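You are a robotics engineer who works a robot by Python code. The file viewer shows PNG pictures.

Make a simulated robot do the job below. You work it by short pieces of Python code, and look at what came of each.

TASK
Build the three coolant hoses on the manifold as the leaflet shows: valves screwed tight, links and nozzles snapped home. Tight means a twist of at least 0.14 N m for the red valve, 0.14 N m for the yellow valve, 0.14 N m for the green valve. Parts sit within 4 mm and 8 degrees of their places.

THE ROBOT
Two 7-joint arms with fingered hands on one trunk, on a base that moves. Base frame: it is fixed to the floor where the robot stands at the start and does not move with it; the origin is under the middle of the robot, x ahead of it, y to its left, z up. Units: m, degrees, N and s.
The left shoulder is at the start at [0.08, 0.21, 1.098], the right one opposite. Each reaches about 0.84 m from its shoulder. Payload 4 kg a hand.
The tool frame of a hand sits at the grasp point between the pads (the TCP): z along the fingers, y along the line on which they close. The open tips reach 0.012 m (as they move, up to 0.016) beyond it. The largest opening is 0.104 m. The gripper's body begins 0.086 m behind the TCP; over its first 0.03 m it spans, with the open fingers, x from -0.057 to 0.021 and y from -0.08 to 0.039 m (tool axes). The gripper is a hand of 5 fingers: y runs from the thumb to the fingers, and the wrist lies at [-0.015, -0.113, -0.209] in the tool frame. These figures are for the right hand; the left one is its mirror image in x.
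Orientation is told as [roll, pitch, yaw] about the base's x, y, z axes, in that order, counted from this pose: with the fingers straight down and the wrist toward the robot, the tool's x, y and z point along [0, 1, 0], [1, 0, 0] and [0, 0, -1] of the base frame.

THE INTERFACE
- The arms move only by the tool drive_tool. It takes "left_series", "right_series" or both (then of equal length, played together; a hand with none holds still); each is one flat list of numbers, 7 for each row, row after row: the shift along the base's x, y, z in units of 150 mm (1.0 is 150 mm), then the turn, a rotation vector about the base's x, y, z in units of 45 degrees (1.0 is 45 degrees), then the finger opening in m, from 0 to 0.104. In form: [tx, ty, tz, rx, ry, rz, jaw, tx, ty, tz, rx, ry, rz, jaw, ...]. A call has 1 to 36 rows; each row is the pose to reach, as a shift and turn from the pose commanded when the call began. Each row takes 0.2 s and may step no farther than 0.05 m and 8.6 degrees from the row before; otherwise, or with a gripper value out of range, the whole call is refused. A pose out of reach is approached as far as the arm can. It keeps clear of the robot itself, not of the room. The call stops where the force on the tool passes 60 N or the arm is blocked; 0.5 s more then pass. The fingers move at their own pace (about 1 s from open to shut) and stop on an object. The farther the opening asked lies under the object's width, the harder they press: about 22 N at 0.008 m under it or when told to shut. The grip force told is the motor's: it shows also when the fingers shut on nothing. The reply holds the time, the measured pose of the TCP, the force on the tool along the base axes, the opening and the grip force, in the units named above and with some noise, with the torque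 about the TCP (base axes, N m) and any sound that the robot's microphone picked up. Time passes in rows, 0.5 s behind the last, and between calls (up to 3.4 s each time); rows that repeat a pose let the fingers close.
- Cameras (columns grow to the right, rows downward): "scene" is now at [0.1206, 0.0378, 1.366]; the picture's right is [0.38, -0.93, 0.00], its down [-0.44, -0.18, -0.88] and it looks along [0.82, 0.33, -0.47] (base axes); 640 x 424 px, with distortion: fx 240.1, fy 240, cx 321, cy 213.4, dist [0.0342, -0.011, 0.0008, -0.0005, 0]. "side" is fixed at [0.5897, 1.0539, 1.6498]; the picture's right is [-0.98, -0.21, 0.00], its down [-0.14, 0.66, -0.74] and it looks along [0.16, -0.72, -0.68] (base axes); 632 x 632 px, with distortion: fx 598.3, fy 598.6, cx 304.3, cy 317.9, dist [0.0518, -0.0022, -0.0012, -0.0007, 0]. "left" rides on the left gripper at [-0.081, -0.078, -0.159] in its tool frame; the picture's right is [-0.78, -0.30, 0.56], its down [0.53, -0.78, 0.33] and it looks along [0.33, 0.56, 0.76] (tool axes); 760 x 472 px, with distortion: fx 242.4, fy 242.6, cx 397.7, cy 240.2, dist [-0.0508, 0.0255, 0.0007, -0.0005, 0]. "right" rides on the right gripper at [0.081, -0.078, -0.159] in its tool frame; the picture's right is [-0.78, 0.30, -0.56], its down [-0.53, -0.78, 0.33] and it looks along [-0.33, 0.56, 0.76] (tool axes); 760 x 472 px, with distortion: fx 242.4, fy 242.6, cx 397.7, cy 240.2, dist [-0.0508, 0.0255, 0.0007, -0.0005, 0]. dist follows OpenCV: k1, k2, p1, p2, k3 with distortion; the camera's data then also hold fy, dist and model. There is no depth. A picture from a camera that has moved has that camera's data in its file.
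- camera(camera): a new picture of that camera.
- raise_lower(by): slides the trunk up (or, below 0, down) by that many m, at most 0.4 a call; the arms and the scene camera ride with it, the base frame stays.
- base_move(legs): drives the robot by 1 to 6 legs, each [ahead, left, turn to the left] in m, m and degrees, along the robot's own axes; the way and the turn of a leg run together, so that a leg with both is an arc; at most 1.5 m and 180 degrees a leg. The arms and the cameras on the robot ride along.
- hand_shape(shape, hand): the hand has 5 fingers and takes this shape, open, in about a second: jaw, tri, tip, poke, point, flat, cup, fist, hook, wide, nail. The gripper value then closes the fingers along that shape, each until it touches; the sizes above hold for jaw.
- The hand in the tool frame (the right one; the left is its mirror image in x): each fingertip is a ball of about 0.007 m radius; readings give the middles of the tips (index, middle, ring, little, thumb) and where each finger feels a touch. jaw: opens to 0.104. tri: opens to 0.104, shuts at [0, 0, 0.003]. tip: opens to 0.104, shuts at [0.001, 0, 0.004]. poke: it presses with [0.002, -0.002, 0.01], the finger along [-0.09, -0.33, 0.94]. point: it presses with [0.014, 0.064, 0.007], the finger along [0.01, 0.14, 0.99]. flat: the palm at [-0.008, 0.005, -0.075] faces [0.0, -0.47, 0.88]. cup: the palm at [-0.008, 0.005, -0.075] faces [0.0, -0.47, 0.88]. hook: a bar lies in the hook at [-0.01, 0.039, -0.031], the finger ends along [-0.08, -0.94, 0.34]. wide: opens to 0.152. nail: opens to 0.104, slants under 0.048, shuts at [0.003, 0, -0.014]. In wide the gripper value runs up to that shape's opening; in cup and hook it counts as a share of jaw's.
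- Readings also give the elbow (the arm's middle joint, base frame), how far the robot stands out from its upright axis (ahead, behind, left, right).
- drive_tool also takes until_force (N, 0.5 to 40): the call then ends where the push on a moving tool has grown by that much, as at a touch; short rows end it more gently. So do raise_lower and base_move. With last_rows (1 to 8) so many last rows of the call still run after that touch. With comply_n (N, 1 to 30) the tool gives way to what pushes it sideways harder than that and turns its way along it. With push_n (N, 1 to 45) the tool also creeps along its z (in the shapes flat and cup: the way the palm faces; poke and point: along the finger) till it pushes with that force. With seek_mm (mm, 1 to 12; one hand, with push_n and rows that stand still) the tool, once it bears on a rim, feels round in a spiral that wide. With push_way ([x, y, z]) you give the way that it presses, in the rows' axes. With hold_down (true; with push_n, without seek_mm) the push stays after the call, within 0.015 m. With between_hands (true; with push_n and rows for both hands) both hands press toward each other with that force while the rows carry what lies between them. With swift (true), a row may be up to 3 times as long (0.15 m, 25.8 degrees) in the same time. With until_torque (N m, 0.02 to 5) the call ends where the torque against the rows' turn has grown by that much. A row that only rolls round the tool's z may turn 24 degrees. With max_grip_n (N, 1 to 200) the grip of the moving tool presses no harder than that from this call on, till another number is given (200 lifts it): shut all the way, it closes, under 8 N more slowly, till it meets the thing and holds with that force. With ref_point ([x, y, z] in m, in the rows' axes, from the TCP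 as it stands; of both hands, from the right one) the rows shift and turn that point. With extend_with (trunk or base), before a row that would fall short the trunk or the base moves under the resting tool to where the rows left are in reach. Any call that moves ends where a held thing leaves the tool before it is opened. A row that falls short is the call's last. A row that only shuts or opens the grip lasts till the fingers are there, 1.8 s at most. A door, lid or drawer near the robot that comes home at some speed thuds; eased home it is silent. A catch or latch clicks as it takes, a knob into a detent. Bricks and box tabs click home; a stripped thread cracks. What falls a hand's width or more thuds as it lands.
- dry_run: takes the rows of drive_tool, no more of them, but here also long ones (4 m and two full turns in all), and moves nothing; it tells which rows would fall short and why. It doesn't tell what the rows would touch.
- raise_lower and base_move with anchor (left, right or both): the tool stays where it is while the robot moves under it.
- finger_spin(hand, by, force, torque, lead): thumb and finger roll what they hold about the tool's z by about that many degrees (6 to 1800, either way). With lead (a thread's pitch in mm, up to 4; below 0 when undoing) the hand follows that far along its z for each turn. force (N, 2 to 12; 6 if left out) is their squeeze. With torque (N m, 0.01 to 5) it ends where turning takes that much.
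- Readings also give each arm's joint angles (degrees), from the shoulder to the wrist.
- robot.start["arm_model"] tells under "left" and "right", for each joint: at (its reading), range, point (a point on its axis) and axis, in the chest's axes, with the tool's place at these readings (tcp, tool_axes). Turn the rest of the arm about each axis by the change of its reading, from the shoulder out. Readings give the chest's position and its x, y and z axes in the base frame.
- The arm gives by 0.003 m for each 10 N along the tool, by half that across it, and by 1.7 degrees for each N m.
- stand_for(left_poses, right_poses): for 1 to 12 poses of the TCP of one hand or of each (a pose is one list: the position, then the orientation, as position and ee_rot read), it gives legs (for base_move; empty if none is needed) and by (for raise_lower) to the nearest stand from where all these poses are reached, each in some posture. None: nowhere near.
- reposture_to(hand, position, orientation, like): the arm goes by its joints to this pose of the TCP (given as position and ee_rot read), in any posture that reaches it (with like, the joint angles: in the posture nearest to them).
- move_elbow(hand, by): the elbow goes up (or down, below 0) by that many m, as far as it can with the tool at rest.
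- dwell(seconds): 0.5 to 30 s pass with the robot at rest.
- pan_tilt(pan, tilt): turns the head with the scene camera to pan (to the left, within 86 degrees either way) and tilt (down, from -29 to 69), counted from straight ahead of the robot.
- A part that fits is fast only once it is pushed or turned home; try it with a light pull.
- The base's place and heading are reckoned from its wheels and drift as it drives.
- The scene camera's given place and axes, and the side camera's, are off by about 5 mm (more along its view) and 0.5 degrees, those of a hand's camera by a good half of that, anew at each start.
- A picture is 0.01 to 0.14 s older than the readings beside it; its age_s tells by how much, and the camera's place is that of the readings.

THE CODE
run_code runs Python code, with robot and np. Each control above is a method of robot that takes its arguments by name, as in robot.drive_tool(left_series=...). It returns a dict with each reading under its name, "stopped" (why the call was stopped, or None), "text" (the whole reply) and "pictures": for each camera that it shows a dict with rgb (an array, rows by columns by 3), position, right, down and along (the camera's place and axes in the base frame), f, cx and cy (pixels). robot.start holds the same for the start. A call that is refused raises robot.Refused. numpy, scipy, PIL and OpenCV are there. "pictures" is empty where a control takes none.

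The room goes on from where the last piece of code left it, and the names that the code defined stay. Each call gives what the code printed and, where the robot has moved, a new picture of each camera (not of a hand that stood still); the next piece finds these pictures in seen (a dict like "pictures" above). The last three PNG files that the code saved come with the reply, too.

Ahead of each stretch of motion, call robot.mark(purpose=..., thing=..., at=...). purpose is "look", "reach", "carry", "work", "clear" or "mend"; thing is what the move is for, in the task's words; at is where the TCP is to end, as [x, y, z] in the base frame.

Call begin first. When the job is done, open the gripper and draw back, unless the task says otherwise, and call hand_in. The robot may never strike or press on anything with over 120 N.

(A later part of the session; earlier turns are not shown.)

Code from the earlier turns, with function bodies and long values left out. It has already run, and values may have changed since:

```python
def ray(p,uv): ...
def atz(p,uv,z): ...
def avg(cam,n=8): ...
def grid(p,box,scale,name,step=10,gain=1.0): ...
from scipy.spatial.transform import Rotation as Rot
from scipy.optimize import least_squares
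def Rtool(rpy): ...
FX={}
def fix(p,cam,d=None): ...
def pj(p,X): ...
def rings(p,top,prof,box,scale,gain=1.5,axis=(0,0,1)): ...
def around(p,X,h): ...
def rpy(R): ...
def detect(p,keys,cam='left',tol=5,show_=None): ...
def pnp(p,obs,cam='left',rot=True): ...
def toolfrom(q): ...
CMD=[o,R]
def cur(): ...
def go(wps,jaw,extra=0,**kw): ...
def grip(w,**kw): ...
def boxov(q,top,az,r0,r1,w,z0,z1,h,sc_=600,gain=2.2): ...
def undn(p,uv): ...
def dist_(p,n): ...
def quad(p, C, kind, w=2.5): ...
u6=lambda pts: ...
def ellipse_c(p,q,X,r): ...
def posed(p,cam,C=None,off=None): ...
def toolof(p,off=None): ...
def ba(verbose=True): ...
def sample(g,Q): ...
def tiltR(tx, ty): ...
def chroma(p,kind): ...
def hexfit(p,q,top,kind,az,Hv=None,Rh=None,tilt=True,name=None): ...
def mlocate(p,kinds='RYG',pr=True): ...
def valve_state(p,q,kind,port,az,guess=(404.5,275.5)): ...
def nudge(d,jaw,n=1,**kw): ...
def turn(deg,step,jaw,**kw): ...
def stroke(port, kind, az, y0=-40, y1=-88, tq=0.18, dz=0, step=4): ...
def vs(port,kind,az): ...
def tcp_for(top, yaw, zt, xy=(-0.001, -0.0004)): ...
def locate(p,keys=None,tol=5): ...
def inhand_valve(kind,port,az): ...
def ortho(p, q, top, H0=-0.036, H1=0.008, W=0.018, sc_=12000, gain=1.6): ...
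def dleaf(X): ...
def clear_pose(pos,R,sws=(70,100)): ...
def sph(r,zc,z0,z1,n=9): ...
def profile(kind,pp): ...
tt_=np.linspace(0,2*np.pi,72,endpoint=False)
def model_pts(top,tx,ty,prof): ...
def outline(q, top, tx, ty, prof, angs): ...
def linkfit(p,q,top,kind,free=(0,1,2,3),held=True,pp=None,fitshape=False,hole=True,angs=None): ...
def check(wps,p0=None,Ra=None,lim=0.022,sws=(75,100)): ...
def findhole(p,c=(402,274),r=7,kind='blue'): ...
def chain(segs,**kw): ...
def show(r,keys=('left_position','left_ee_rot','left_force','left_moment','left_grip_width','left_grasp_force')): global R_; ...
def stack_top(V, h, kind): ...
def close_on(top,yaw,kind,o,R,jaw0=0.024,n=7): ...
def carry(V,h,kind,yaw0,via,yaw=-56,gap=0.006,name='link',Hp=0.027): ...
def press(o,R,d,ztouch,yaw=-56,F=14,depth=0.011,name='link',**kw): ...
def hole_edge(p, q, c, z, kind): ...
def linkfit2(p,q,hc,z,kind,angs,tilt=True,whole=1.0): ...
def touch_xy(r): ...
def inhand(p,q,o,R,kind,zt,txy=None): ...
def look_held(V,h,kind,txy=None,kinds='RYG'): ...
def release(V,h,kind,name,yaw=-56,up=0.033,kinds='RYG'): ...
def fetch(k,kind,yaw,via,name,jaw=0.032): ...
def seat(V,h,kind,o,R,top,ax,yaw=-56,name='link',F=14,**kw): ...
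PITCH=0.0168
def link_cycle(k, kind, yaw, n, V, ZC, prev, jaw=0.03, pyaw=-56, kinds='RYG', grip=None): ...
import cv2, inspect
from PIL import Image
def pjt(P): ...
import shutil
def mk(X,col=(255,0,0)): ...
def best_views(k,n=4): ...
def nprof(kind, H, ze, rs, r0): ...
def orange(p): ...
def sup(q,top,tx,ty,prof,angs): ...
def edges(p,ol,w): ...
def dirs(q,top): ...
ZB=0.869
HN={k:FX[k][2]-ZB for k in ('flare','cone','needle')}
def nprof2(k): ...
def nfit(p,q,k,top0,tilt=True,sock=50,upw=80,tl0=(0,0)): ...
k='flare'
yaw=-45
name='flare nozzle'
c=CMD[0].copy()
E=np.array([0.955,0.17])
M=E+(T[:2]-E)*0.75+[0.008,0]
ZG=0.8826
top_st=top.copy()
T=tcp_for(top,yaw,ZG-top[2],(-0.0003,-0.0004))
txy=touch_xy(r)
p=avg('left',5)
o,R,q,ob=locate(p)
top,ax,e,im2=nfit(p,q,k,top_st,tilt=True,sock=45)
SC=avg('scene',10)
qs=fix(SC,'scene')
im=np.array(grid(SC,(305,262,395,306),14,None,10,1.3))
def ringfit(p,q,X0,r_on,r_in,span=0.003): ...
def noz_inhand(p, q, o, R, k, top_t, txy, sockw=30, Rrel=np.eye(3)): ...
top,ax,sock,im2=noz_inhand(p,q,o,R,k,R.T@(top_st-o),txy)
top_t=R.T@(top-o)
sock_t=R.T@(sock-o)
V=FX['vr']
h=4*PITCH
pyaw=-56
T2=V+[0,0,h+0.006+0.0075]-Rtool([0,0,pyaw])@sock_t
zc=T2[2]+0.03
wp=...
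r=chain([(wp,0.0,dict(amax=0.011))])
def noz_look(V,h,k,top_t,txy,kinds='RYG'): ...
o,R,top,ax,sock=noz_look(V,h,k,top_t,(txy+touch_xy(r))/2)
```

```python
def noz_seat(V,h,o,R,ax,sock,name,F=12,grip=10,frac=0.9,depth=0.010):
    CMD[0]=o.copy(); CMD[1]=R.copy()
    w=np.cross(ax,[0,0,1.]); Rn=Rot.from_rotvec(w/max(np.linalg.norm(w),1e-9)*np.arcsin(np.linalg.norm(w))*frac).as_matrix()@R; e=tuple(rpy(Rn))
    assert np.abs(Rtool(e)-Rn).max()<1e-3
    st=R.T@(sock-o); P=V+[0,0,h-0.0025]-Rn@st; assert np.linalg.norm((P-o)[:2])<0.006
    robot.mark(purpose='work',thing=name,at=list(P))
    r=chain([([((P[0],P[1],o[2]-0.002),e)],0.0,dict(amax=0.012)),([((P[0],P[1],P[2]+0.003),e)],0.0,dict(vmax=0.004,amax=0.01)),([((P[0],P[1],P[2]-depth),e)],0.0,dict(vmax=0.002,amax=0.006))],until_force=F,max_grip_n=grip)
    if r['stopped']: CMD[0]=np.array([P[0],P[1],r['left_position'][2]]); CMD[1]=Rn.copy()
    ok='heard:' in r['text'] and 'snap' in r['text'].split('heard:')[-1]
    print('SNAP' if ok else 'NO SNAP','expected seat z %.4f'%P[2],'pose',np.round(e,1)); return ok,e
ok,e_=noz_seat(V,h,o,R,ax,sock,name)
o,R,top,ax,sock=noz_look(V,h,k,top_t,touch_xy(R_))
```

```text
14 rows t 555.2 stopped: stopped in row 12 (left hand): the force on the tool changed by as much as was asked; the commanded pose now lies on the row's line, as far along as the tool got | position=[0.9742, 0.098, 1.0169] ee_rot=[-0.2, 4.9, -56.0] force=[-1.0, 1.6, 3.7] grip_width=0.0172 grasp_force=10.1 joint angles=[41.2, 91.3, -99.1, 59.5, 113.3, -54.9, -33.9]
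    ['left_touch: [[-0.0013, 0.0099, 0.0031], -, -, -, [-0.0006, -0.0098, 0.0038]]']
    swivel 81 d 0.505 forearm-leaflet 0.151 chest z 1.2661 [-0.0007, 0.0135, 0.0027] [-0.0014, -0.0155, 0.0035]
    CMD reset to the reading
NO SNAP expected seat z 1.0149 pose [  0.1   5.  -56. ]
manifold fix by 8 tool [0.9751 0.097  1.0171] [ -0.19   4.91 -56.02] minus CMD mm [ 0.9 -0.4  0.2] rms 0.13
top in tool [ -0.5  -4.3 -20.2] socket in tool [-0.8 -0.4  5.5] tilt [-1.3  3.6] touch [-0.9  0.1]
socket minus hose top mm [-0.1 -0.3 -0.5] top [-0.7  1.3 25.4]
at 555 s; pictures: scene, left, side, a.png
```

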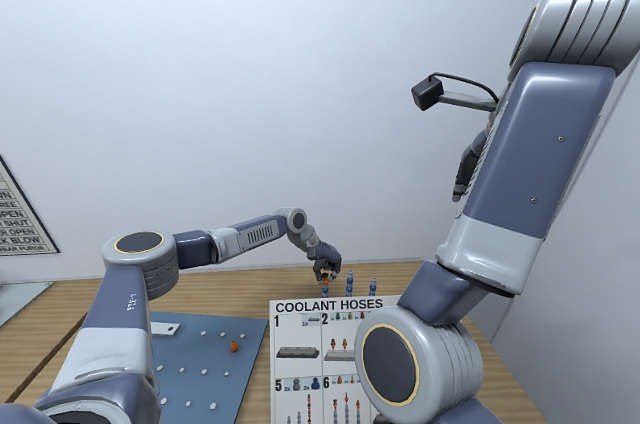

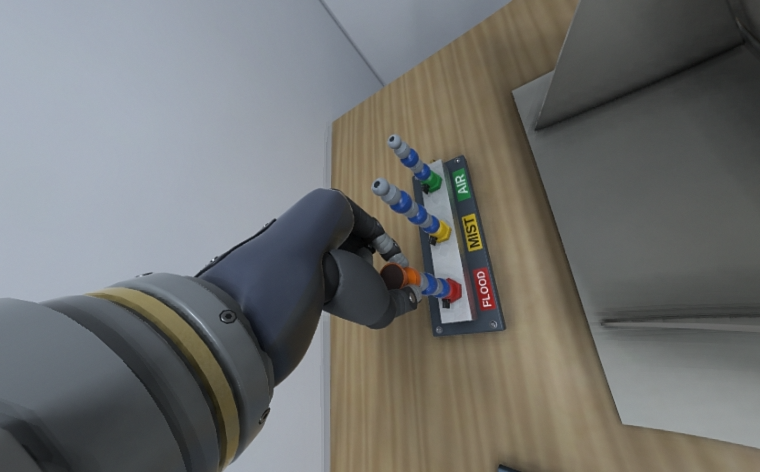

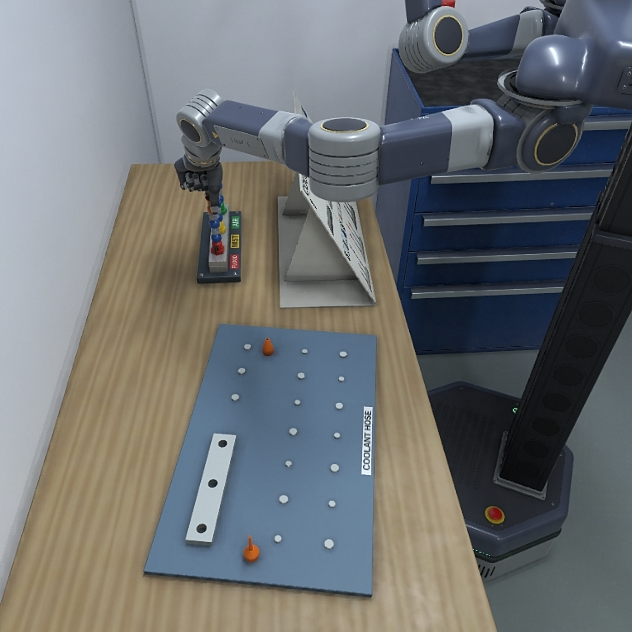

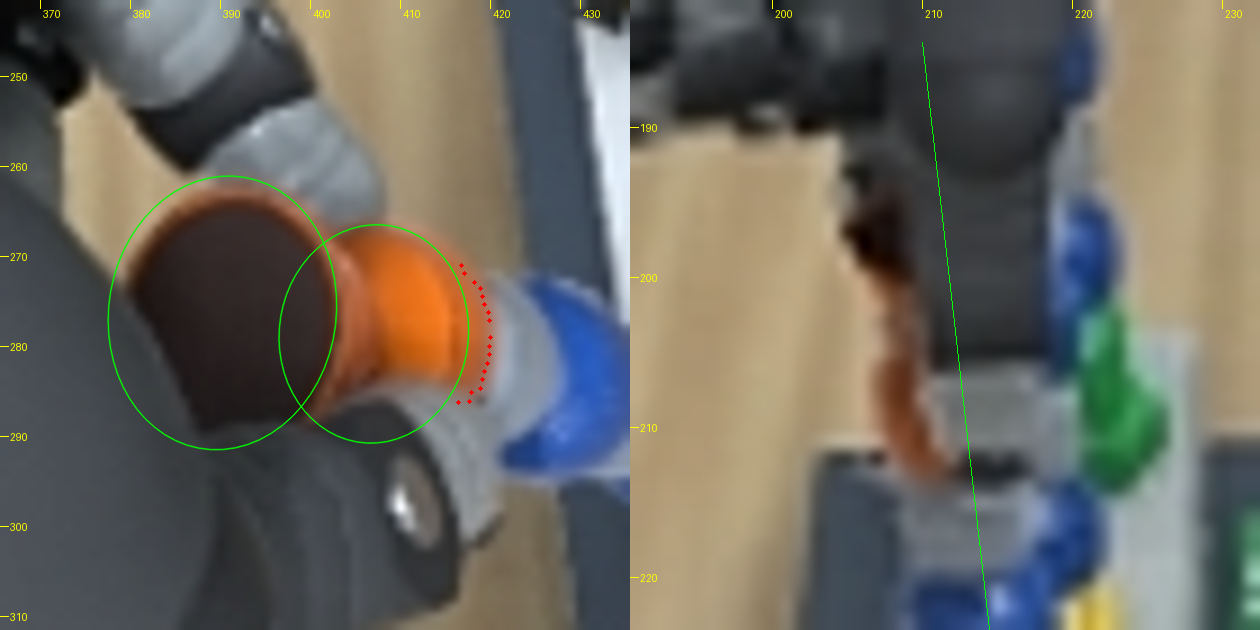

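```python
top_t=np.array([-0.0005,-0.0055,-0.0198])
o,R,top,ax,sock=noz_look(V,h,k,top_t,touch_xy(R_))
SC=avg('scene',12); qs=fix(SC,'scene'); box=(305,255,345,300); im=np.array(grid(SC,box,15,None,10,1.3))
uv=(pj(qs,np.array([V+[0,0,h-0.04],V+[0,0,h+0.05]]))-box[:2]+.5)*15; cv2.line(im,tuple(uv[0].astype(int).tolist()),tuple(uv[1].astype(int).tolist()),(0,255,0),1)
Rr_=avg('right',12); im2=np.array(grid(Rr_,(155,160,215,235),9,None,10,1.1))
Image.fromarray(np.hstack([im,im2])).save('b.png')
```

```text
manifold fix by 8 tool [0.9751 0.097  1.0172] [ -0.19   4.9  -56.07] minus CMD mm [ 0.9 -0.4  0.3] rms 0.09
top in tool [ -0.9  -5.3 -19.8] socket in tool [-0.8 -0.5  5.7] tilt [-3.3  4.7] touch [-0.9  0.1]
socket minus hose top mm [-0.1 -0.2 -0.6] top [-1.6  1.9 25.3]
at 555 s; pictures: a.png, b.png
```

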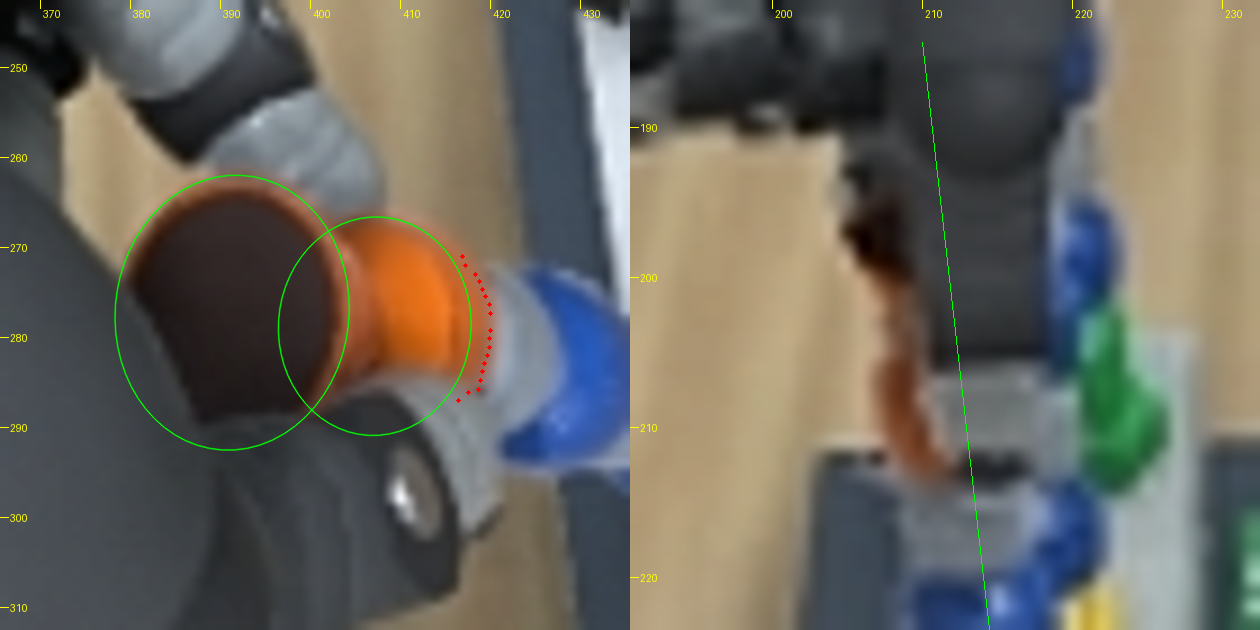

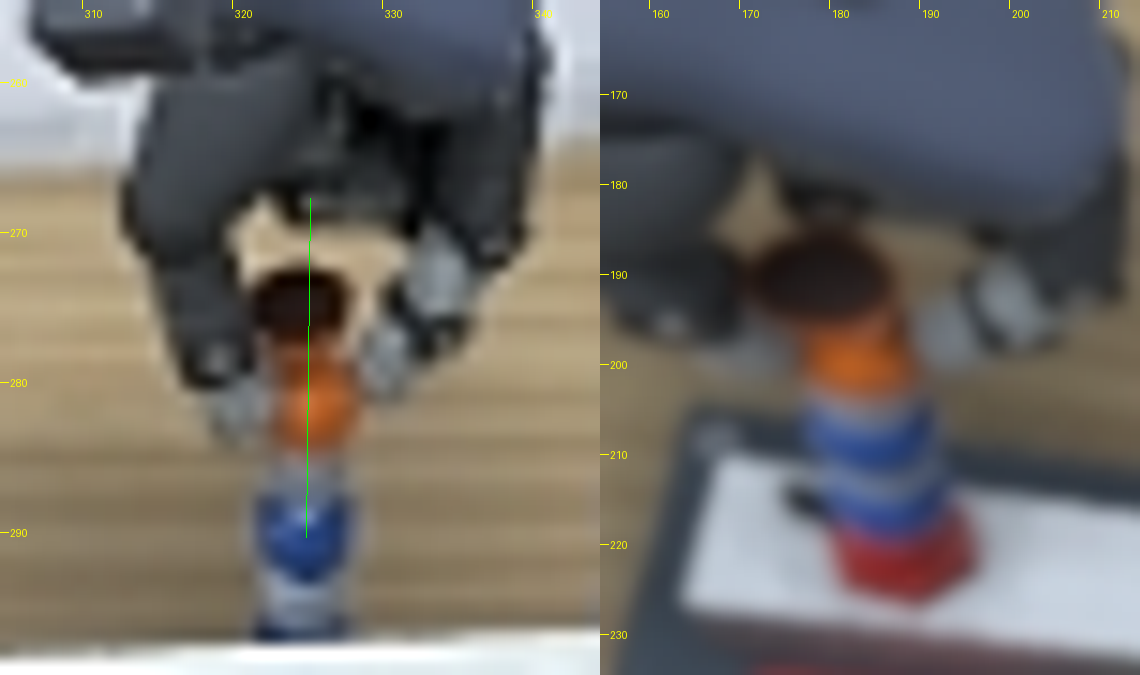

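```python
def repress(o,R,ax,sock,name,F=13,grip=12,frac=0.9,depth=0.010):
    CMD[0]=o.copy(); CMD[1]=R.copy()
    w=np.cross(ax,[0,0,1.]); Rn=Rot.from_rotvec(w/max(np.linalg.norm(w),1e-9)*np.arcsin(np.linalg.norm(w))*frac).as_matrix()@R; e=tuple(rpy(Rn))
    P=sock-Rn@(R.T@(sock-o)); robot.mark(purpose='work',thing=name,at=list(P-[0,0,0.002]))
    r=chain([([(P,e)],0.0,dict(amax=0.01)),([(P-[0,0,depth],e)],0.0,dict(vmax=0.002,amax=0.006))],until_force=F,max_grip_n=grip)
    if r['stopped']: CMD[0]=np.array([P[0],P[1],r['left_position'][2]]); CMD[1]=Rn.copy()
    ok='heard:' in r['text'] and 'snap' in r['text'].split('heard:')[-1]
    print('SNAP' if ok else 'NO SNAP','pose',np.round(e,1)); return ok,e
ok,e_=repress(o,R,ax,sock,name)
o,R,top,ax,sock=noz_look(V,h,k,R.T@(top-o),touch_xy(R_))
```

```text
10 rows t 557.8 stopped: stopped in row 10 (left hand): the force on the tool changed by as much as was asked; the commanded pose now lies on the row's line, as far along as the tool got | position=[0.9738, 0.098, 1.0163] ee_rot=[-0.3, 10.1, -56.1] force=[-1.2, 0.8, 4.7] grip_width=0.0164 grasp_force=11.6 joint angles=[37.2, 92.5, -100.1, 55.5, 112.1, -59.7, -32.3]
    ['left_touch: [[0.0002, 0.0091, 0.0024], -, -, -, [-0.0001, -0.0093, 0.0037]]', 'heard: snap']
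    swivel 79 d 0.515 forearm-leaflet 0.156 chest z 1.2661 [-0.0017, 0.0132, 0.0033] [-0.0001, -0.0161, 0.0016]
    CMD reset to the reading
SNAP pose [ -0.3  10.1 -56.1]
manifold fix by 8 tool [0.9751 0.0962 1.0167] [ -0.22  10.12 -56.15] minus CMD mm [-0.4 -0.4  0.4] rms 0.25
top in tool [  0.1  -5.2 -19.8] socket in tool [-0.2 -0.5  5.7] tilt [0.6 0.6] touch [ 0.  -0.1]
socket minus hose top mm [-0.  -0.3 -1.1] top [ 0.3  0.  24.9]
at 558 s; pictures: scene, left, side, a.png
```

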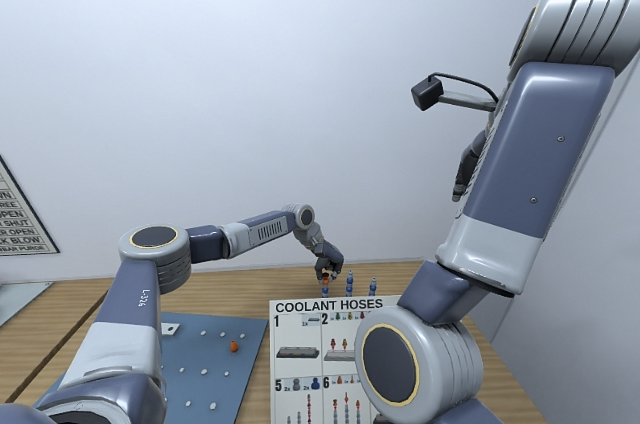

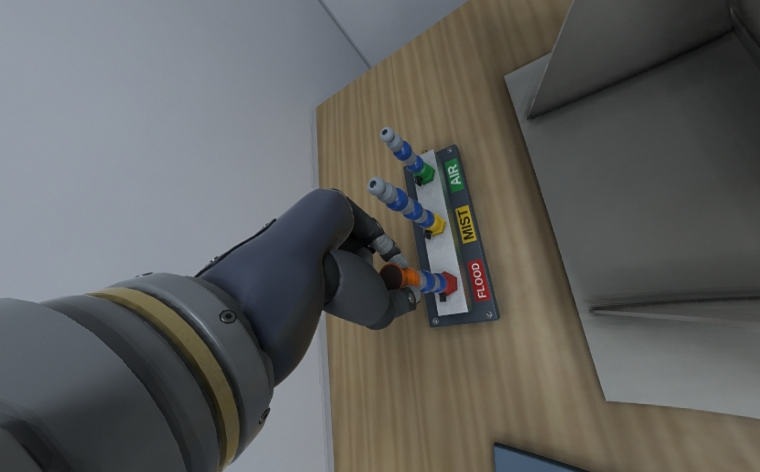

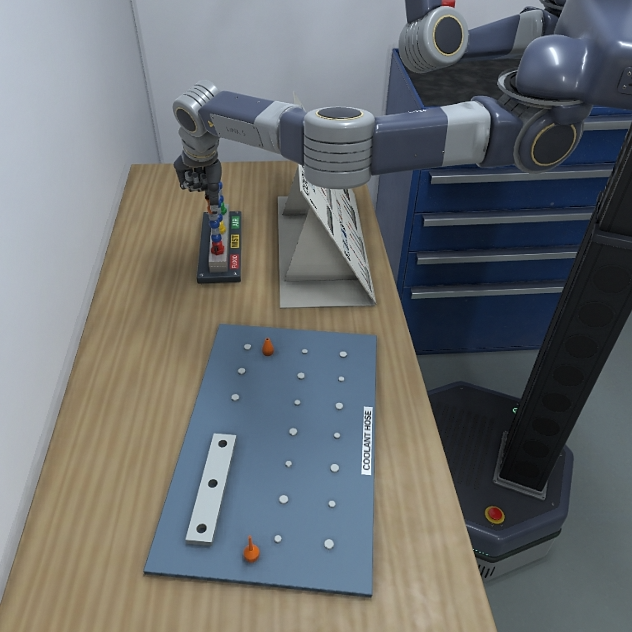

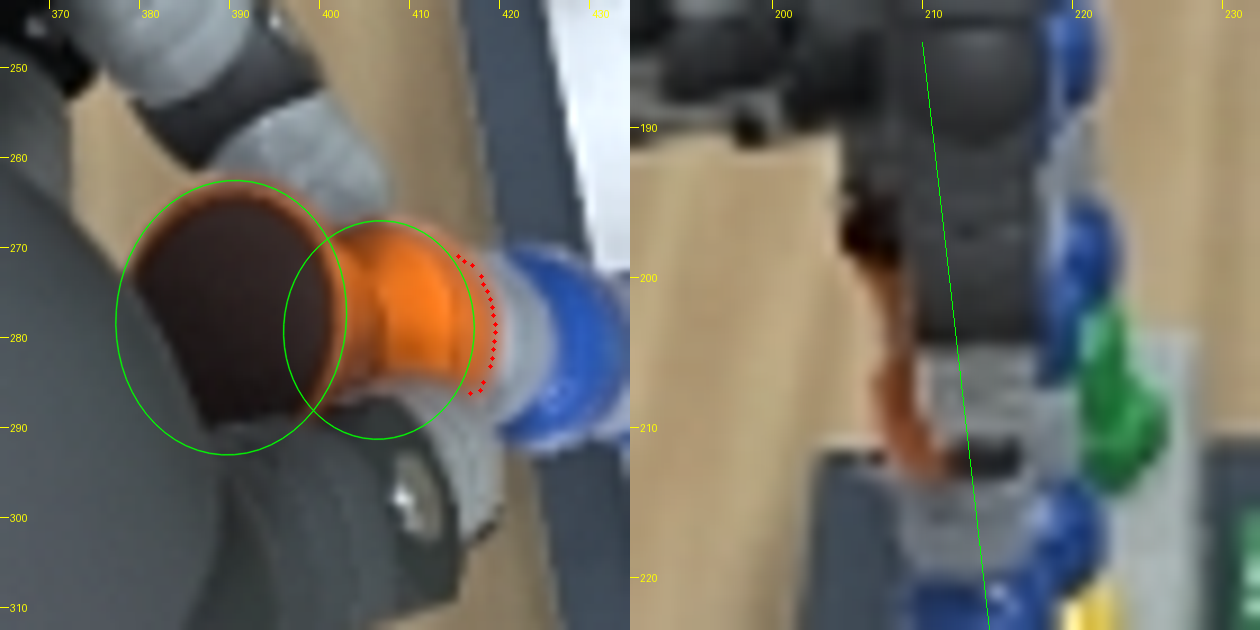

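```python
def noz_release(name,e,jaw=0.04,up=0.045,yaw=-56):
    p=CMD[0].copy(); z=R_['left_position'][2]
    robot.mark(purpose='clear',thing=name,at=[p[0],p[1],z+up])
    r=chain([([((p[0],p[1],z+0.0005),e)],jaw,dict(amax=0.02)),([((p[0],p[1],z+up),(0,0,yaw))],jaw,dict(vmax=0.025,amax=0.012))]); assert not r['stopped']
    pc=avg('left',5); o,R,q,ob=mlocate(pc); CMD[0]=o.copy(); CMD[1]=R.copy(); return pc,q
def onaxis(q,X,V):
    o_,d=ray(q,pj(q,X)[0]); s=((V-o_)[:2]@d[:2])/(d[:2]@d[:2]); top=o_+d*s; return (top-V)*1000
pc,q=noz_release(name,e_)
X=ringfit(pc,q,V+[0,0,h+0.0235],0.0108,0.0092); print('flare rim centre on the axis',onaxis(q,X,V+[0,0,h]).round(1))
for kk,n in (('vy',6),('vg',4)):
    c=hole_edge(pc,q,findhole(pc,pj(q,FX[kk]+[0,0,n*PITCH])[0],3,'grey'),FX[kk][2]+n*PITCH,'grey'); print(kk,onaxis(q,atz(q,c,FX[kk][2]+n*PITCH),FX[kk]+[0,0,n*PITCH]).round(1))
Image.fromarray(np.array(grid(pc,(390,180,530,340),5,None,20,1.2))).save('c.png')
k='cone'; yaw=-48; name='cone nozzle'; ZG=0.888
T=tcp_for(FX[k],yaw,ZG-FX[k][2],(-0.0003,-0.0004)); c=CMD[0].copy()
wp=[((c[0]-0.022,c[1]+0.07,c[2]),(0,0,-56)),((0.855,0.305,0.985),(0,0,yaw-2)),((T[0],T[1],T[2]+0.045),(0,0,yaw)),(T+[0,0,0.001],(0,0,yaw))]
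CH=np.array(R_['chest position']); check(wp)
robot.mark(purpose='reach',thing=name,at=list(T)); r=chain([(wp,0.034,dict(amax=0.012))]); assert not r['stopped']
p=avg('left',5); o,R,q,ob=locate(p); top,ax,e,im=nfit(p,q,k,FX[k],tilt=False,sock=70); X=ringfit(p,q,FX[k],0.003,0.0014,0.002)
print('standing minus map',((top-FX[k])*1000).round(1),'hole',((X-FX[k])*1000).round(1),'in tool',(R.T@(top-o)*1000).round(1),'fit %.2f'%e); Image.fromarray(im).save('b.png')
```

```text
5 rows t 561.4 stopped: None | position=[0.9744, 0.0984, 1.0594] ee_rot=[0.0, 0.3, -56.0] force=[-0.6, 0.0, 0.6] grip_width=0.0411 grasp_force=0.0 joint angles=[45.1, 91.7, -94.1, 63.3, 112.9, -55.0, -33.8]
    swivel 85 d 0.493 forearm-leaflet 0.177 chest z 1.2762 [-0.0013, 0.027, 0.0044] [0.0007, -0.0283, 0.003]
manifold fix by 8 tool [0.9744 0.097  1.0596] [ -0.04   0.28 -56.01] minus CMD mm [-1.   0.4 -1.7] rms 0.20
flare rim centre on the axis [-0.  -0.1 23. ]
vy [-0.  -0.   0.5]
vg [-0.2 -0.1 -0.3]
rows 12 least clearance (0.075, 'cam') at row 4, least joint margin 13
13 rows t 565.0 stopped: None | position=[0.8068, 0.3267, 0.8895] ee_rot=[0.1, -0.1, -48.0] force=[-1.2, 0.1, -1.0] grip_width=0.0329 grasp_force=0.0 joint angles=[92.3, 71.1, -105.5, 80.8, 106.2, -48.7, -60.6]
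    swivel 91 d 0.435 forearm-leaflet 0.242 chest z 1.2783 [0.0007, 0.0243, 0.0037] [0.0004, -0.0247, 0.0038]
tray fix by 4 bad {'d0': 0.9} tool [0.807  0.3253 0.8903] [  0.06  -0.04 -47.91] minus CMD mm [ 1.  -0.6  1.3] rms 0.22
standing minus map [ 0.5 -0.4  0. ] hole [0.1 0.  0. ] in tool [ -0.4  -0.9 -12.7] fit 0.26
at 565 s; pictures: scene, left, side, c.png, b.png
```

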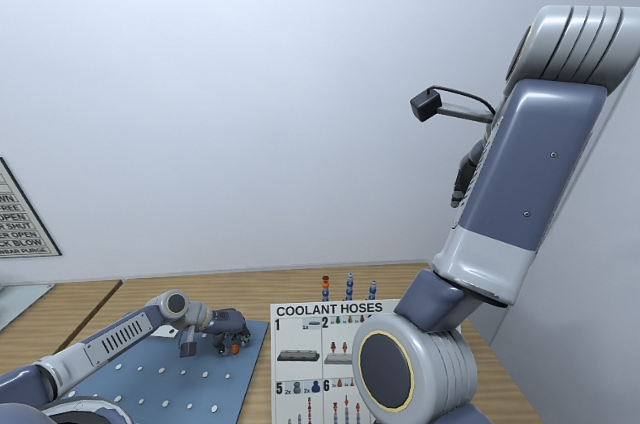

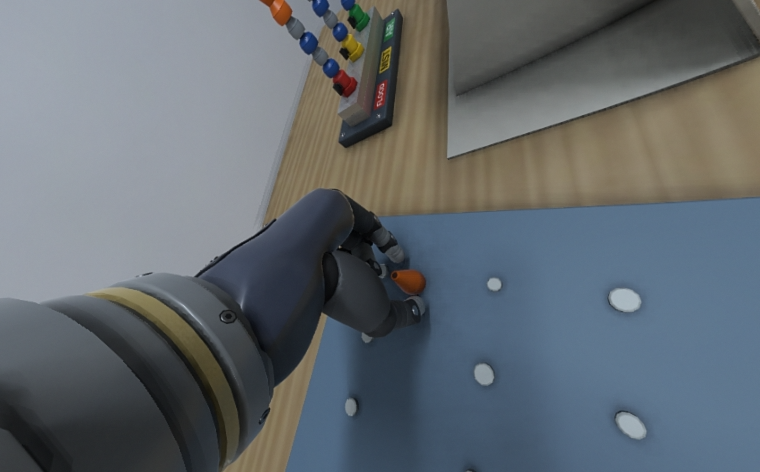

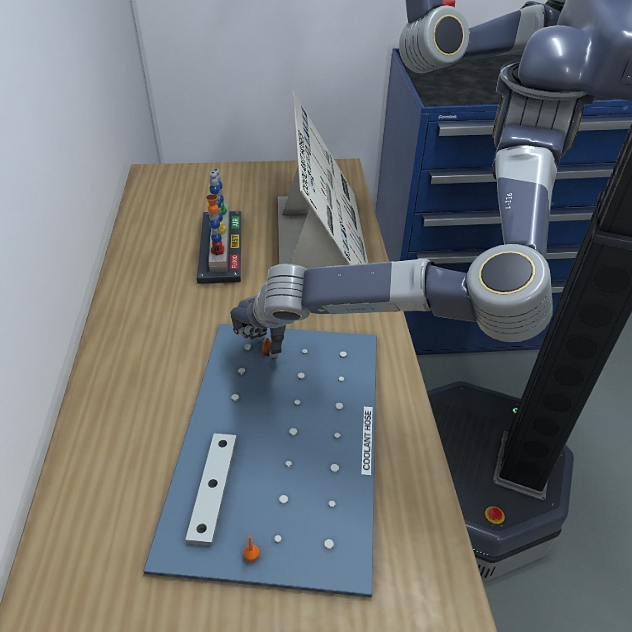

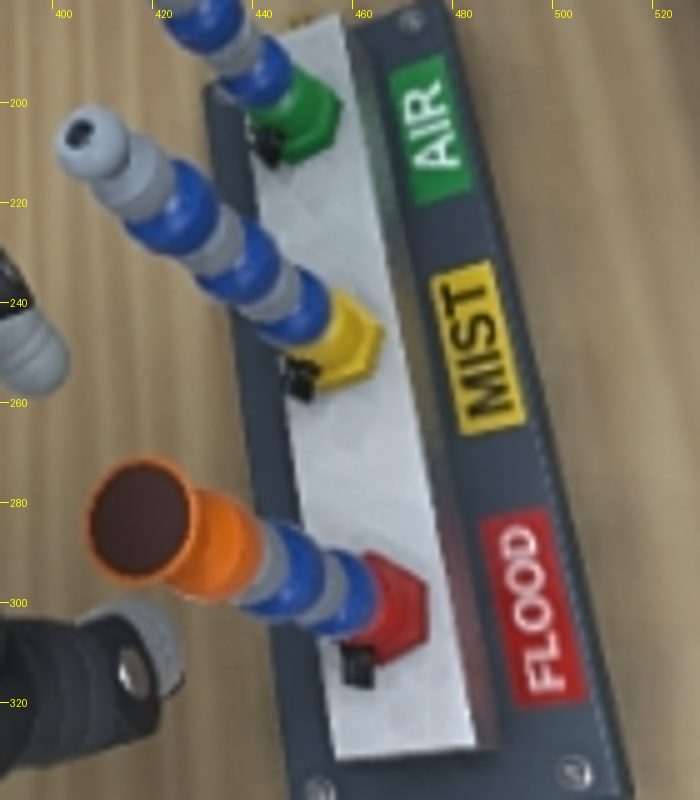

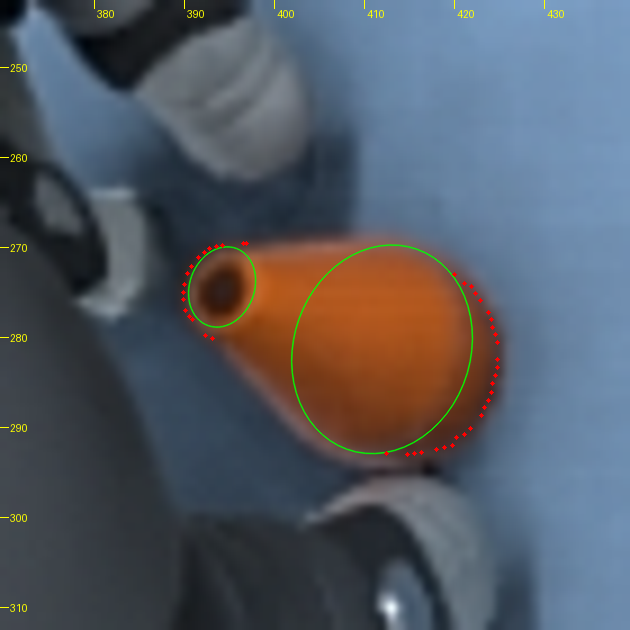

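```python
top_st=(top+X)/2; CMD[0]=o.copy(); CMD[1]=R.copy(); T=tcp_for(top_st,yaw,ZG-top_st[2],(-0.0003,-0.0004))
r=chain([([(T,(0,0,yaw))],0.028,{}),(None,0.0,{})],max_grip_n=7); txy=touch_xy(r)
p=avg('left',4); o,R,q,ob=locate(p); top,ax,sock,im=noz_inhand(p,q,o,R,k,R.T@(top_st-o),txy); top_t=R.T@(top-o); sock_t=R.T@(sock-o)
assert ax[2]>np.cos(np.radians(6)) and abs(txy[0])<0.002
CMD[0]=o.copy(); CMD[1]=R.copy(); V=FX['vg']; h=4*PITCH; pyaw=-58
robot.mark(purpose='carry',thing=name,at=list(V+[0,0,h+0.01]))
r=chain([([(o+[0,0,0.025],(0,0,yaw))],0.0,dict(amax=0.008))]); txy2=touch_xy(r)
p=avg('left',4); o,R,q,ob=locate(p); top,ax,sock,im2=noz_inhand(p,q,o,R,k,top_t,txy2)
Image.fromarray(np.hstack([im,im2])).save('b.png')
```

```text
2 rows t 566.9 stopped: None | position=[0.8065, 0.3275, 0.8874] ee_rot=[0.0, -0.1, -48.0] force=[0.1, 0.4, -0.6] grip_width=0.012 grasp_force=7.0 joint angles=[92.4, 70.7, -105.6, 80.5, 106.1, -48.7, -61.0]
    ['left_touch: [[-0.0009, 0.0081, 0.0054], -, -, -, [0.0, -0.0106, 0.004]]']
    swivel 92 d 0.437 forearm-leaflet 0.243 chest z 1.2783 [-0.0004, 0.0127, 0.0039] [0.0004, -0.0158, 0.0028]
tray fix by 5 bad {} tool [0.8065 0.3264 0.8874] [  0.    -0.02 -47.9 ] minus CMD mm [ 0.1  0.7 -0.6] rms 0.28
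top in tool [ -0.7  -1.2 -15.6] socket in tool [-0.7 -1.1 10.9] tilt [-0.2  0.1] touch [-0.4 -1.3]
4 rows t 568.1 stopped: None | position=[0.8057, 0.3269, 0.9125] ee_rot=[0.0, -0.1, -48.0] force=[0.0, 0.1, -0.7] grip_width=0.012 grasp_force=6.6 joint angles=[92.9, 74.4, -104.4, 83.4, 107.7, -50.0, -58.5]
    ['left_touch: [[-0.002, 0.0083, 0.0053], -, -, -, [0.0005, -0.0102, 0.0056]]']
    swivel 90 d 0.424 forearm-leaflet 0.241 chest z 1.2755 [-0.0004, 0.0127, 0.0039] [0.0004, -0.0158, 0.0028]
tray fix by 5 bad {} tool [0.8067 0.3265 0.9128] [  0.03   0.01 -48.02] minus CMD mm [0.2 0.1 0.4] rms 0.11
top in tool [ -0.9  -1.1 -15.6] socket in tool [-1.1 -1.6 10.9] tilt [ 0.8 -0.6] touch [-0.8 -1. ]
at 568 s; pictures: scene, left, side, b.png
```

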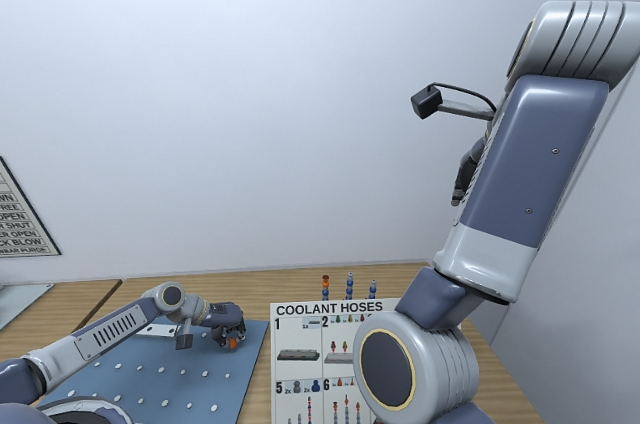

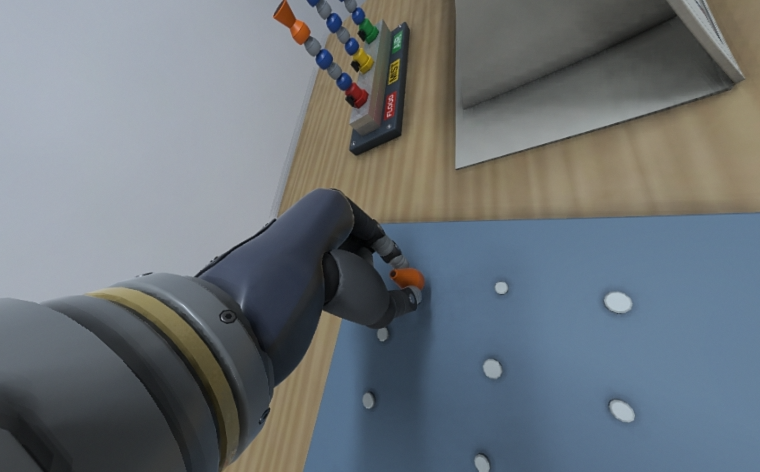

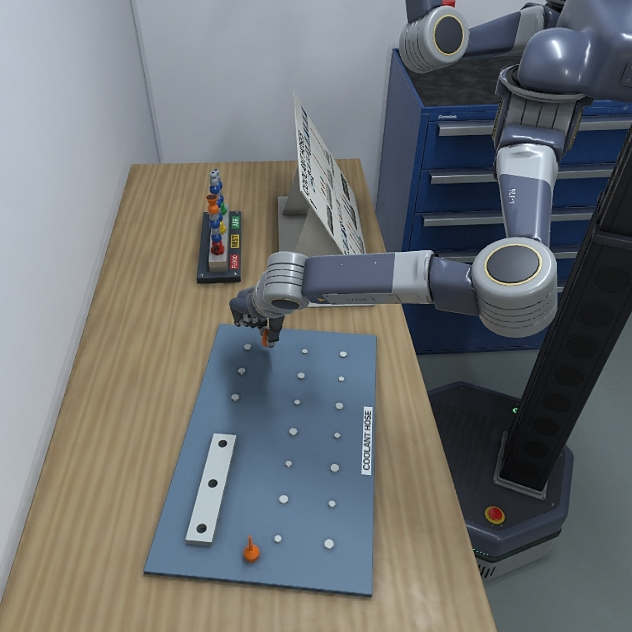

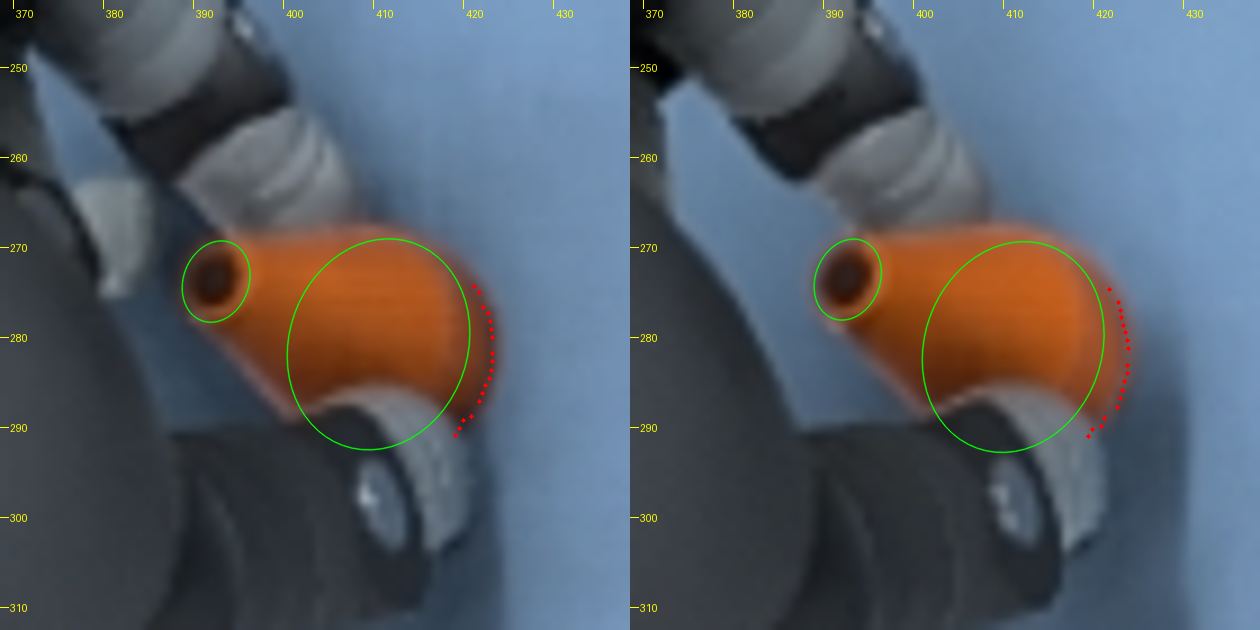

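```python
src=inspect.getsource(noz_inhand).replace('(L-0.003)','(0.004-top_t[2])'); exec(src)
CMD[0]=o.copy(); CMD[1]=R.copy(); sock_t=R.T@(sock-o); top_t=R.T@(top-o)
T2=V+[0,0,h+0.006+0.0075]-Rtool([0,0,pyaw])@sock_t; zc=1.095
wp=[((0.85,0.305,0.99),(0,0,yaw-2)),((0.945,0.175,zc-0.005),(0,0,pyaw+2)),((V[0]-0.012,V[1]+0.042,zc),(0,0,pyaw)),((T2[0],T2[1],T2[2]+0.022),(0,0,pyaw)),(T2,(0,0,pyaw))]
check(wp); robot.mark(purpose='carry',thing=name,at=list(T2-[0,0,0.016])); r=chain([(wp,0.0,dict(amax=0.011))]); assert not r['stopped']
o,R,top,ax,sock=noz_look(V,h,k,top_t,(txy2+touch_xy(r))/2)
assert ax[2]>np.cos(np.radians(4)) and np.linalg.norm(R.T@(top-o)-top_t)<0.0015
ok,e_=noz_seat(V,h,o,R,ax,sock,name,F=15,grip=9,frac=0.7,depth=0.011)
shutil.copy('a.png','c.png')
o,R,top,ax,sock=noz_look(V,h,k,R.T@(top-o),touch_xy(R_))
```

```text
rows 16 least clearance (0.068, 'cam') at row 15, least joint margin 13
17 rows t 572.5 stopped: None | position=[1.0183, -0.0476, 1.035] ee_rot=[-0.1, 0.0, -58.1] force=[0.3, -0.8, 0.7] grip_width=0.0122 grasp_force=7.2 joint angles=[18.2, 88.6, -94.3, 40.0, 111.3, -53.3, -32.5]
    ['left_touch: [[-0.0011, 0.009, 0.0039], -, -, -, [-0.0002, -0.0103, 0.0055]]']
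    swivel 88 d 0.552 forearm-leaflet 0.134 chest z 1.2731 [-0.0004, 0.0127, 0.0039] [0.0004, -0.0158, 0.0028]
manifold fix by 4 tool [ 1.0199 -0.0492  1.0356] [ -0.01  -0.05 -58.01] minus CMD mm [ 1.2 -1.  -0.6] rms 0.26
top in tool [ -0.9  -1.1 -15.6] socket in tool [-1.1 -2.  10.9] tilt [ 1.5 -1.4] touch [-0.7 -0.8]
socket minus hose top mm [ 1.  -0.7 13. ] top [ 1.7 -1.3 39.4]
12 rows t 575.6 stopped: stopped in row 12 (left hand): the force on the tool changed by as much as was asked; the commanded pose now lies on the row's line, as far along as the tool got | position=[1.0177, -0.0464, 1.021] ee_rot=[0.4, -1.7, -58.0] force=[-1.8, 0.7, 4.6] grip_width=0.0119 grasp_force=9.1 joint angles=[19.6, 86.3, -94.6, 42.1, 110.4, -49.5, -32.9]
    ['left_touch: [[-0.0018, 0.0079, 0.005], -, -, -, [0.0006, -0.0104, 0.0053]]', 'heard: snap']
    swivel 86 d 0.549 forearm-leaflet 0.127 chest z 1.2762 [-0.0004, 0.0127, 0.0039] [-0.0006, -0.0155, 0.0034]
    CMD reset to the reading
SNAP expected seat z 1.0202 pose [  0.3  -1.4 -58. ]
manifold fix by 8 tool [ 1.0185 -0.0481  1.0211] [  0.33  -1.74 -57.92] minus CMD mm [-0.2  0.2  0.1] rms 0.38
top in tool [ -0.5   0.6 -15.5] socket in tool [-1.1 -1.6 10.9] tilt [ 2.4 -1.9] touch [-0.6 -1.2]
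socket minus hose top mm [ 0.1 -0.3 -1.6] top [ 1.2 -1.1 24.9]
at 576 s; pictures: scene, left, side, c.png, a.png
```

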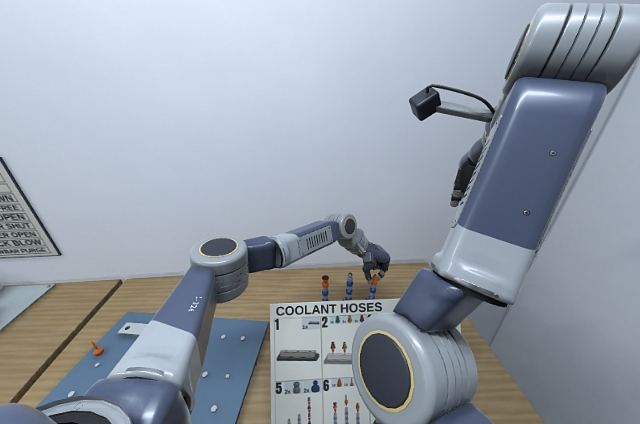

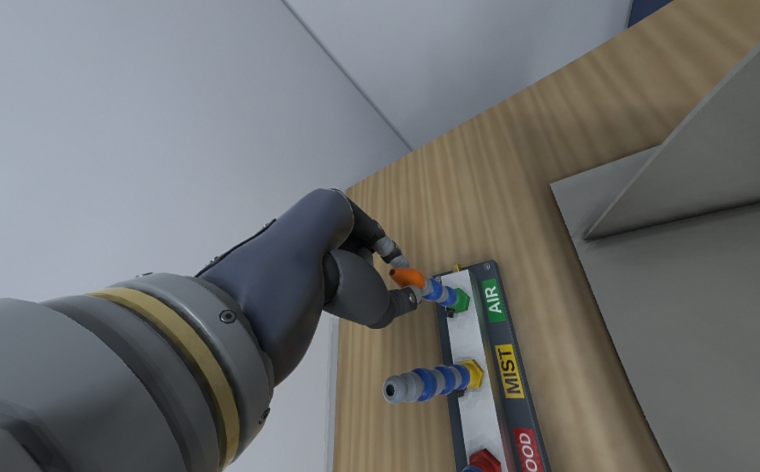

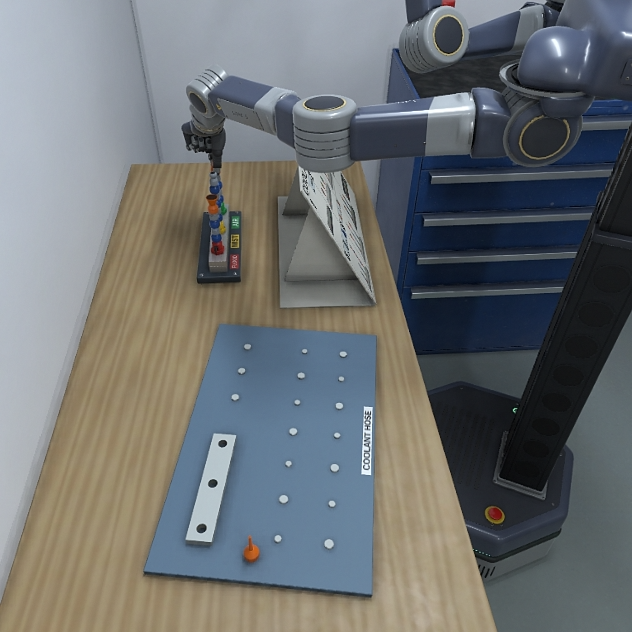

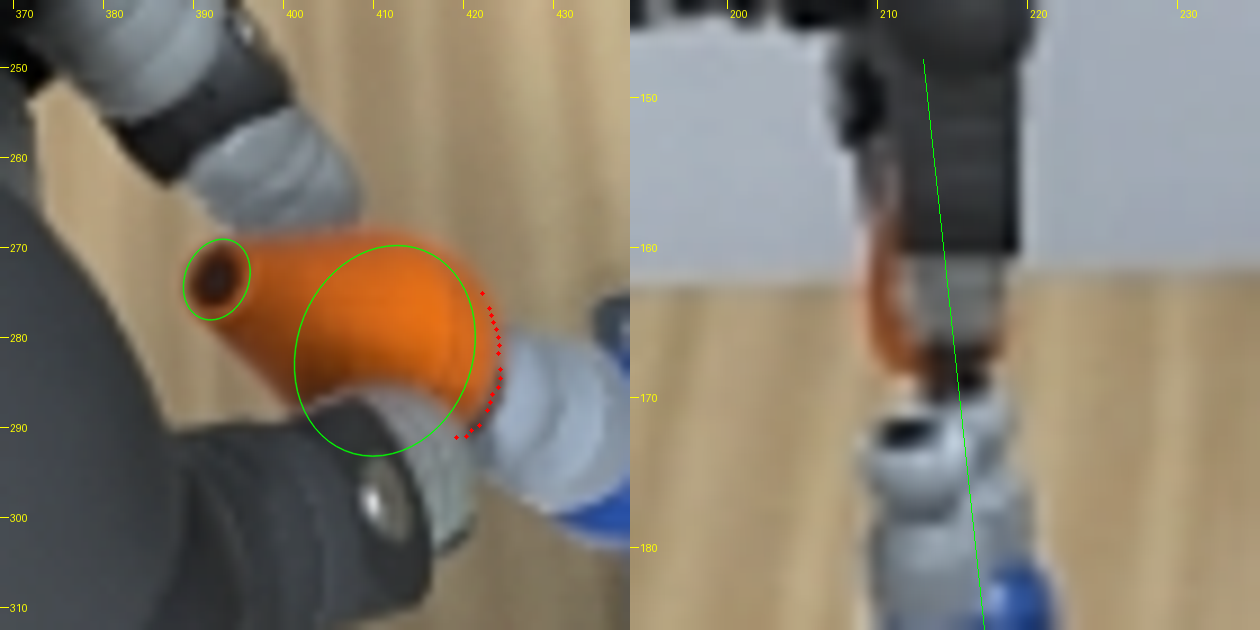

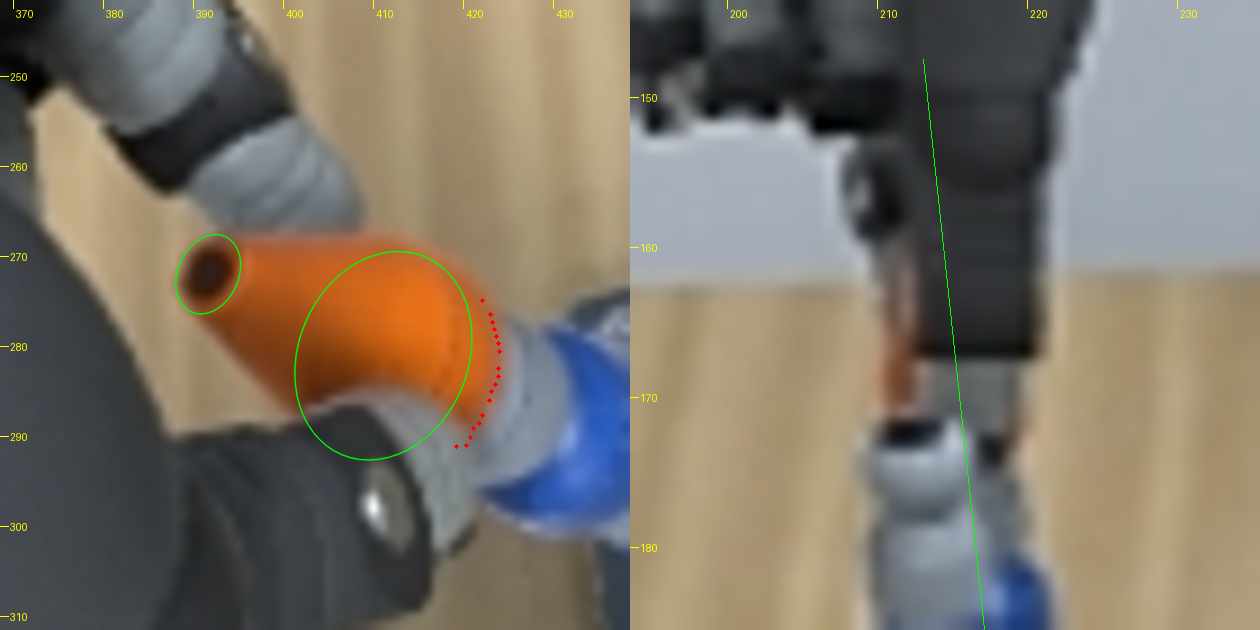

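```python
print('closed',R_['left_fingertips'])
pc,q=noz_release(name,e_,jaw=0.032,up=0.05,yaw=-58); print('open',R_['left_fingertips'])
X=ringfit(pc,q,V+[0,0,h+0.024],0.003,0.0014,0.002); print('cone tip on the axis',onaxis(q,X,V+[0,0,h]).round(1))
Image.fromarray(np.array(grid(pc,(390,240,530,400),5,None,20,1.2))).save('c.png')
k='needle'; yaw=8; name='needle nozzle'; ZG=0.894; pyaw=-58
T=tcp_for(FX[k],yaw,ZG-FX[k][2],(-0.0003,-0.0004)); c=CMD[0].copy(); E=np.array([0.955,0.17]); M=E+(T[:2]-E)*0.72+[0.012,0]
wp=[((c[0]-0.012,c[1]+0.042,1.087),(0,0,pyaw)),((E[0],E[1],1.085),(0,0,pyaw+4)),((M[0],M[1],1.01),(0,0,pyaw*.2+yaw*.8)),((T[0],T[1],T[2]+0.06),(0,0,yaw)),(T+[0,0,0.011],(0,0,yaw))]
CH=np.array(R_['chest position']); check(wp)
robot.mark(purpose='reach',thing=name,at=list(T)); r=chain([(wp,0.022,dict(amax=0.012))]); assert not r['stopped']; print(R_['left_fingertips'])
p=avg('left',6); o,R,q,ob=locate(p); top,ax,e,im=nfit(p,q,k,FX[k],tilt=False,sock=60)
print('standing minus map',((top-FX[k])*1000).round(1),'in tool',(R.T@(top-o)*1000).round(1),'fit %.2f'%e)
im2=np.array(grid(p,(360,240,430,310),9,None,10,1.6))
for z in (-0.015,-0.02,-0.026,-0.031):
    uv=(pj(q,o+R@np.array([-0.0003,-0.0004,z]))[0]-[360,240]+.5)*9; cv2.drawMarker(im2,tuple(int(v) for v in uv),(0,255,0),cv2.MARKER_CROSS,12,1)
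Image.fromarray(np.hstack([im,im2])).save('b.png')
```

```text
closed [[-0.0004, 0.0127, 0.0039], [0.0074, -0.0032, -0.0596], [0.0255, -0.003, -0.0657], [0.0368, -0.005, -0.0702], [-0.0006, -0.0155, 0.0034]]
5 rows t 578.1 stopped: None | position=[1.0163, -0.0456, 1.0675] ee_rot=[0.2, -0.1, -57.9] force=[0.0, 0.4, -0.1] grip_width=0.0304 grasp_force=0.0 joint angles=[19.1, 91.2, -92.3, 41.7, 109.8, -55.9, -30.1]
    swivel 86 d 0.549 forearm-leaflet 0.159 chest z 1.2769 [-0.0006, 0.0243, 0.0054] [-0.0004, -0.0243, 0.0029]
manifold fix by 8 tool [ 1.0177 -0.0478  1.0688] [  0.27  -0.05 -57.94] minus CMD mm [-1.   0.5 -2.2] rms 0.18
open [[-0.0006, 0.0243, 0.0054], [0.0086, -0.0037, -0.0472], [0.0255, -0.0068, -0.057], [0.0365, -0.0083, -0.0631], [-0.0004, -0.0243, 0.0029]]
cone tip on the axis [ 0.   0.  23.6]
rows 23 least clearance (0.091, 'elb100') at row 0, least joint margin 4
24 rows t 583.4 stopped: None | position=[0.7276, 0.7004, 0.904] ee_rot=[-0.2, 0.3, 7.6] force=[0.1, -0.4, 0.3] grip_width=0.02 grasp_force=0.0 joint angles=[95.3, 73.4, -89.7, 26.2, 116.6, -54.7, -64.9]
    swivel 94 d 0.579 forearm-leaflet 0.444 chest z 1.2754 [-0.0018, 0.0177, 0.0042] [0.0002, -0.0192, 0.0033]
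[[-0.0018, 0.0177, 0.0042], [0.0086, -0.0037, -0.0472], [0.0253, -0.008, -0.0551], [0.0365, -0.0083, -0.0631], [0.0002, -0.0192, 0.0033]]
tray fix by 5 bad {} tool [0.727  0.6999 0.9048] [-0.13  0.16  7.59] minus CMD mm [-1.6  1.1 -0.2] rms 0.26
standing minus map [0.2 0.2 0. ] in tool [ -1.5   1.3 -15. ] fit 0.18
at 583 s; pictures: scene, left, side, c.png, b.png
```

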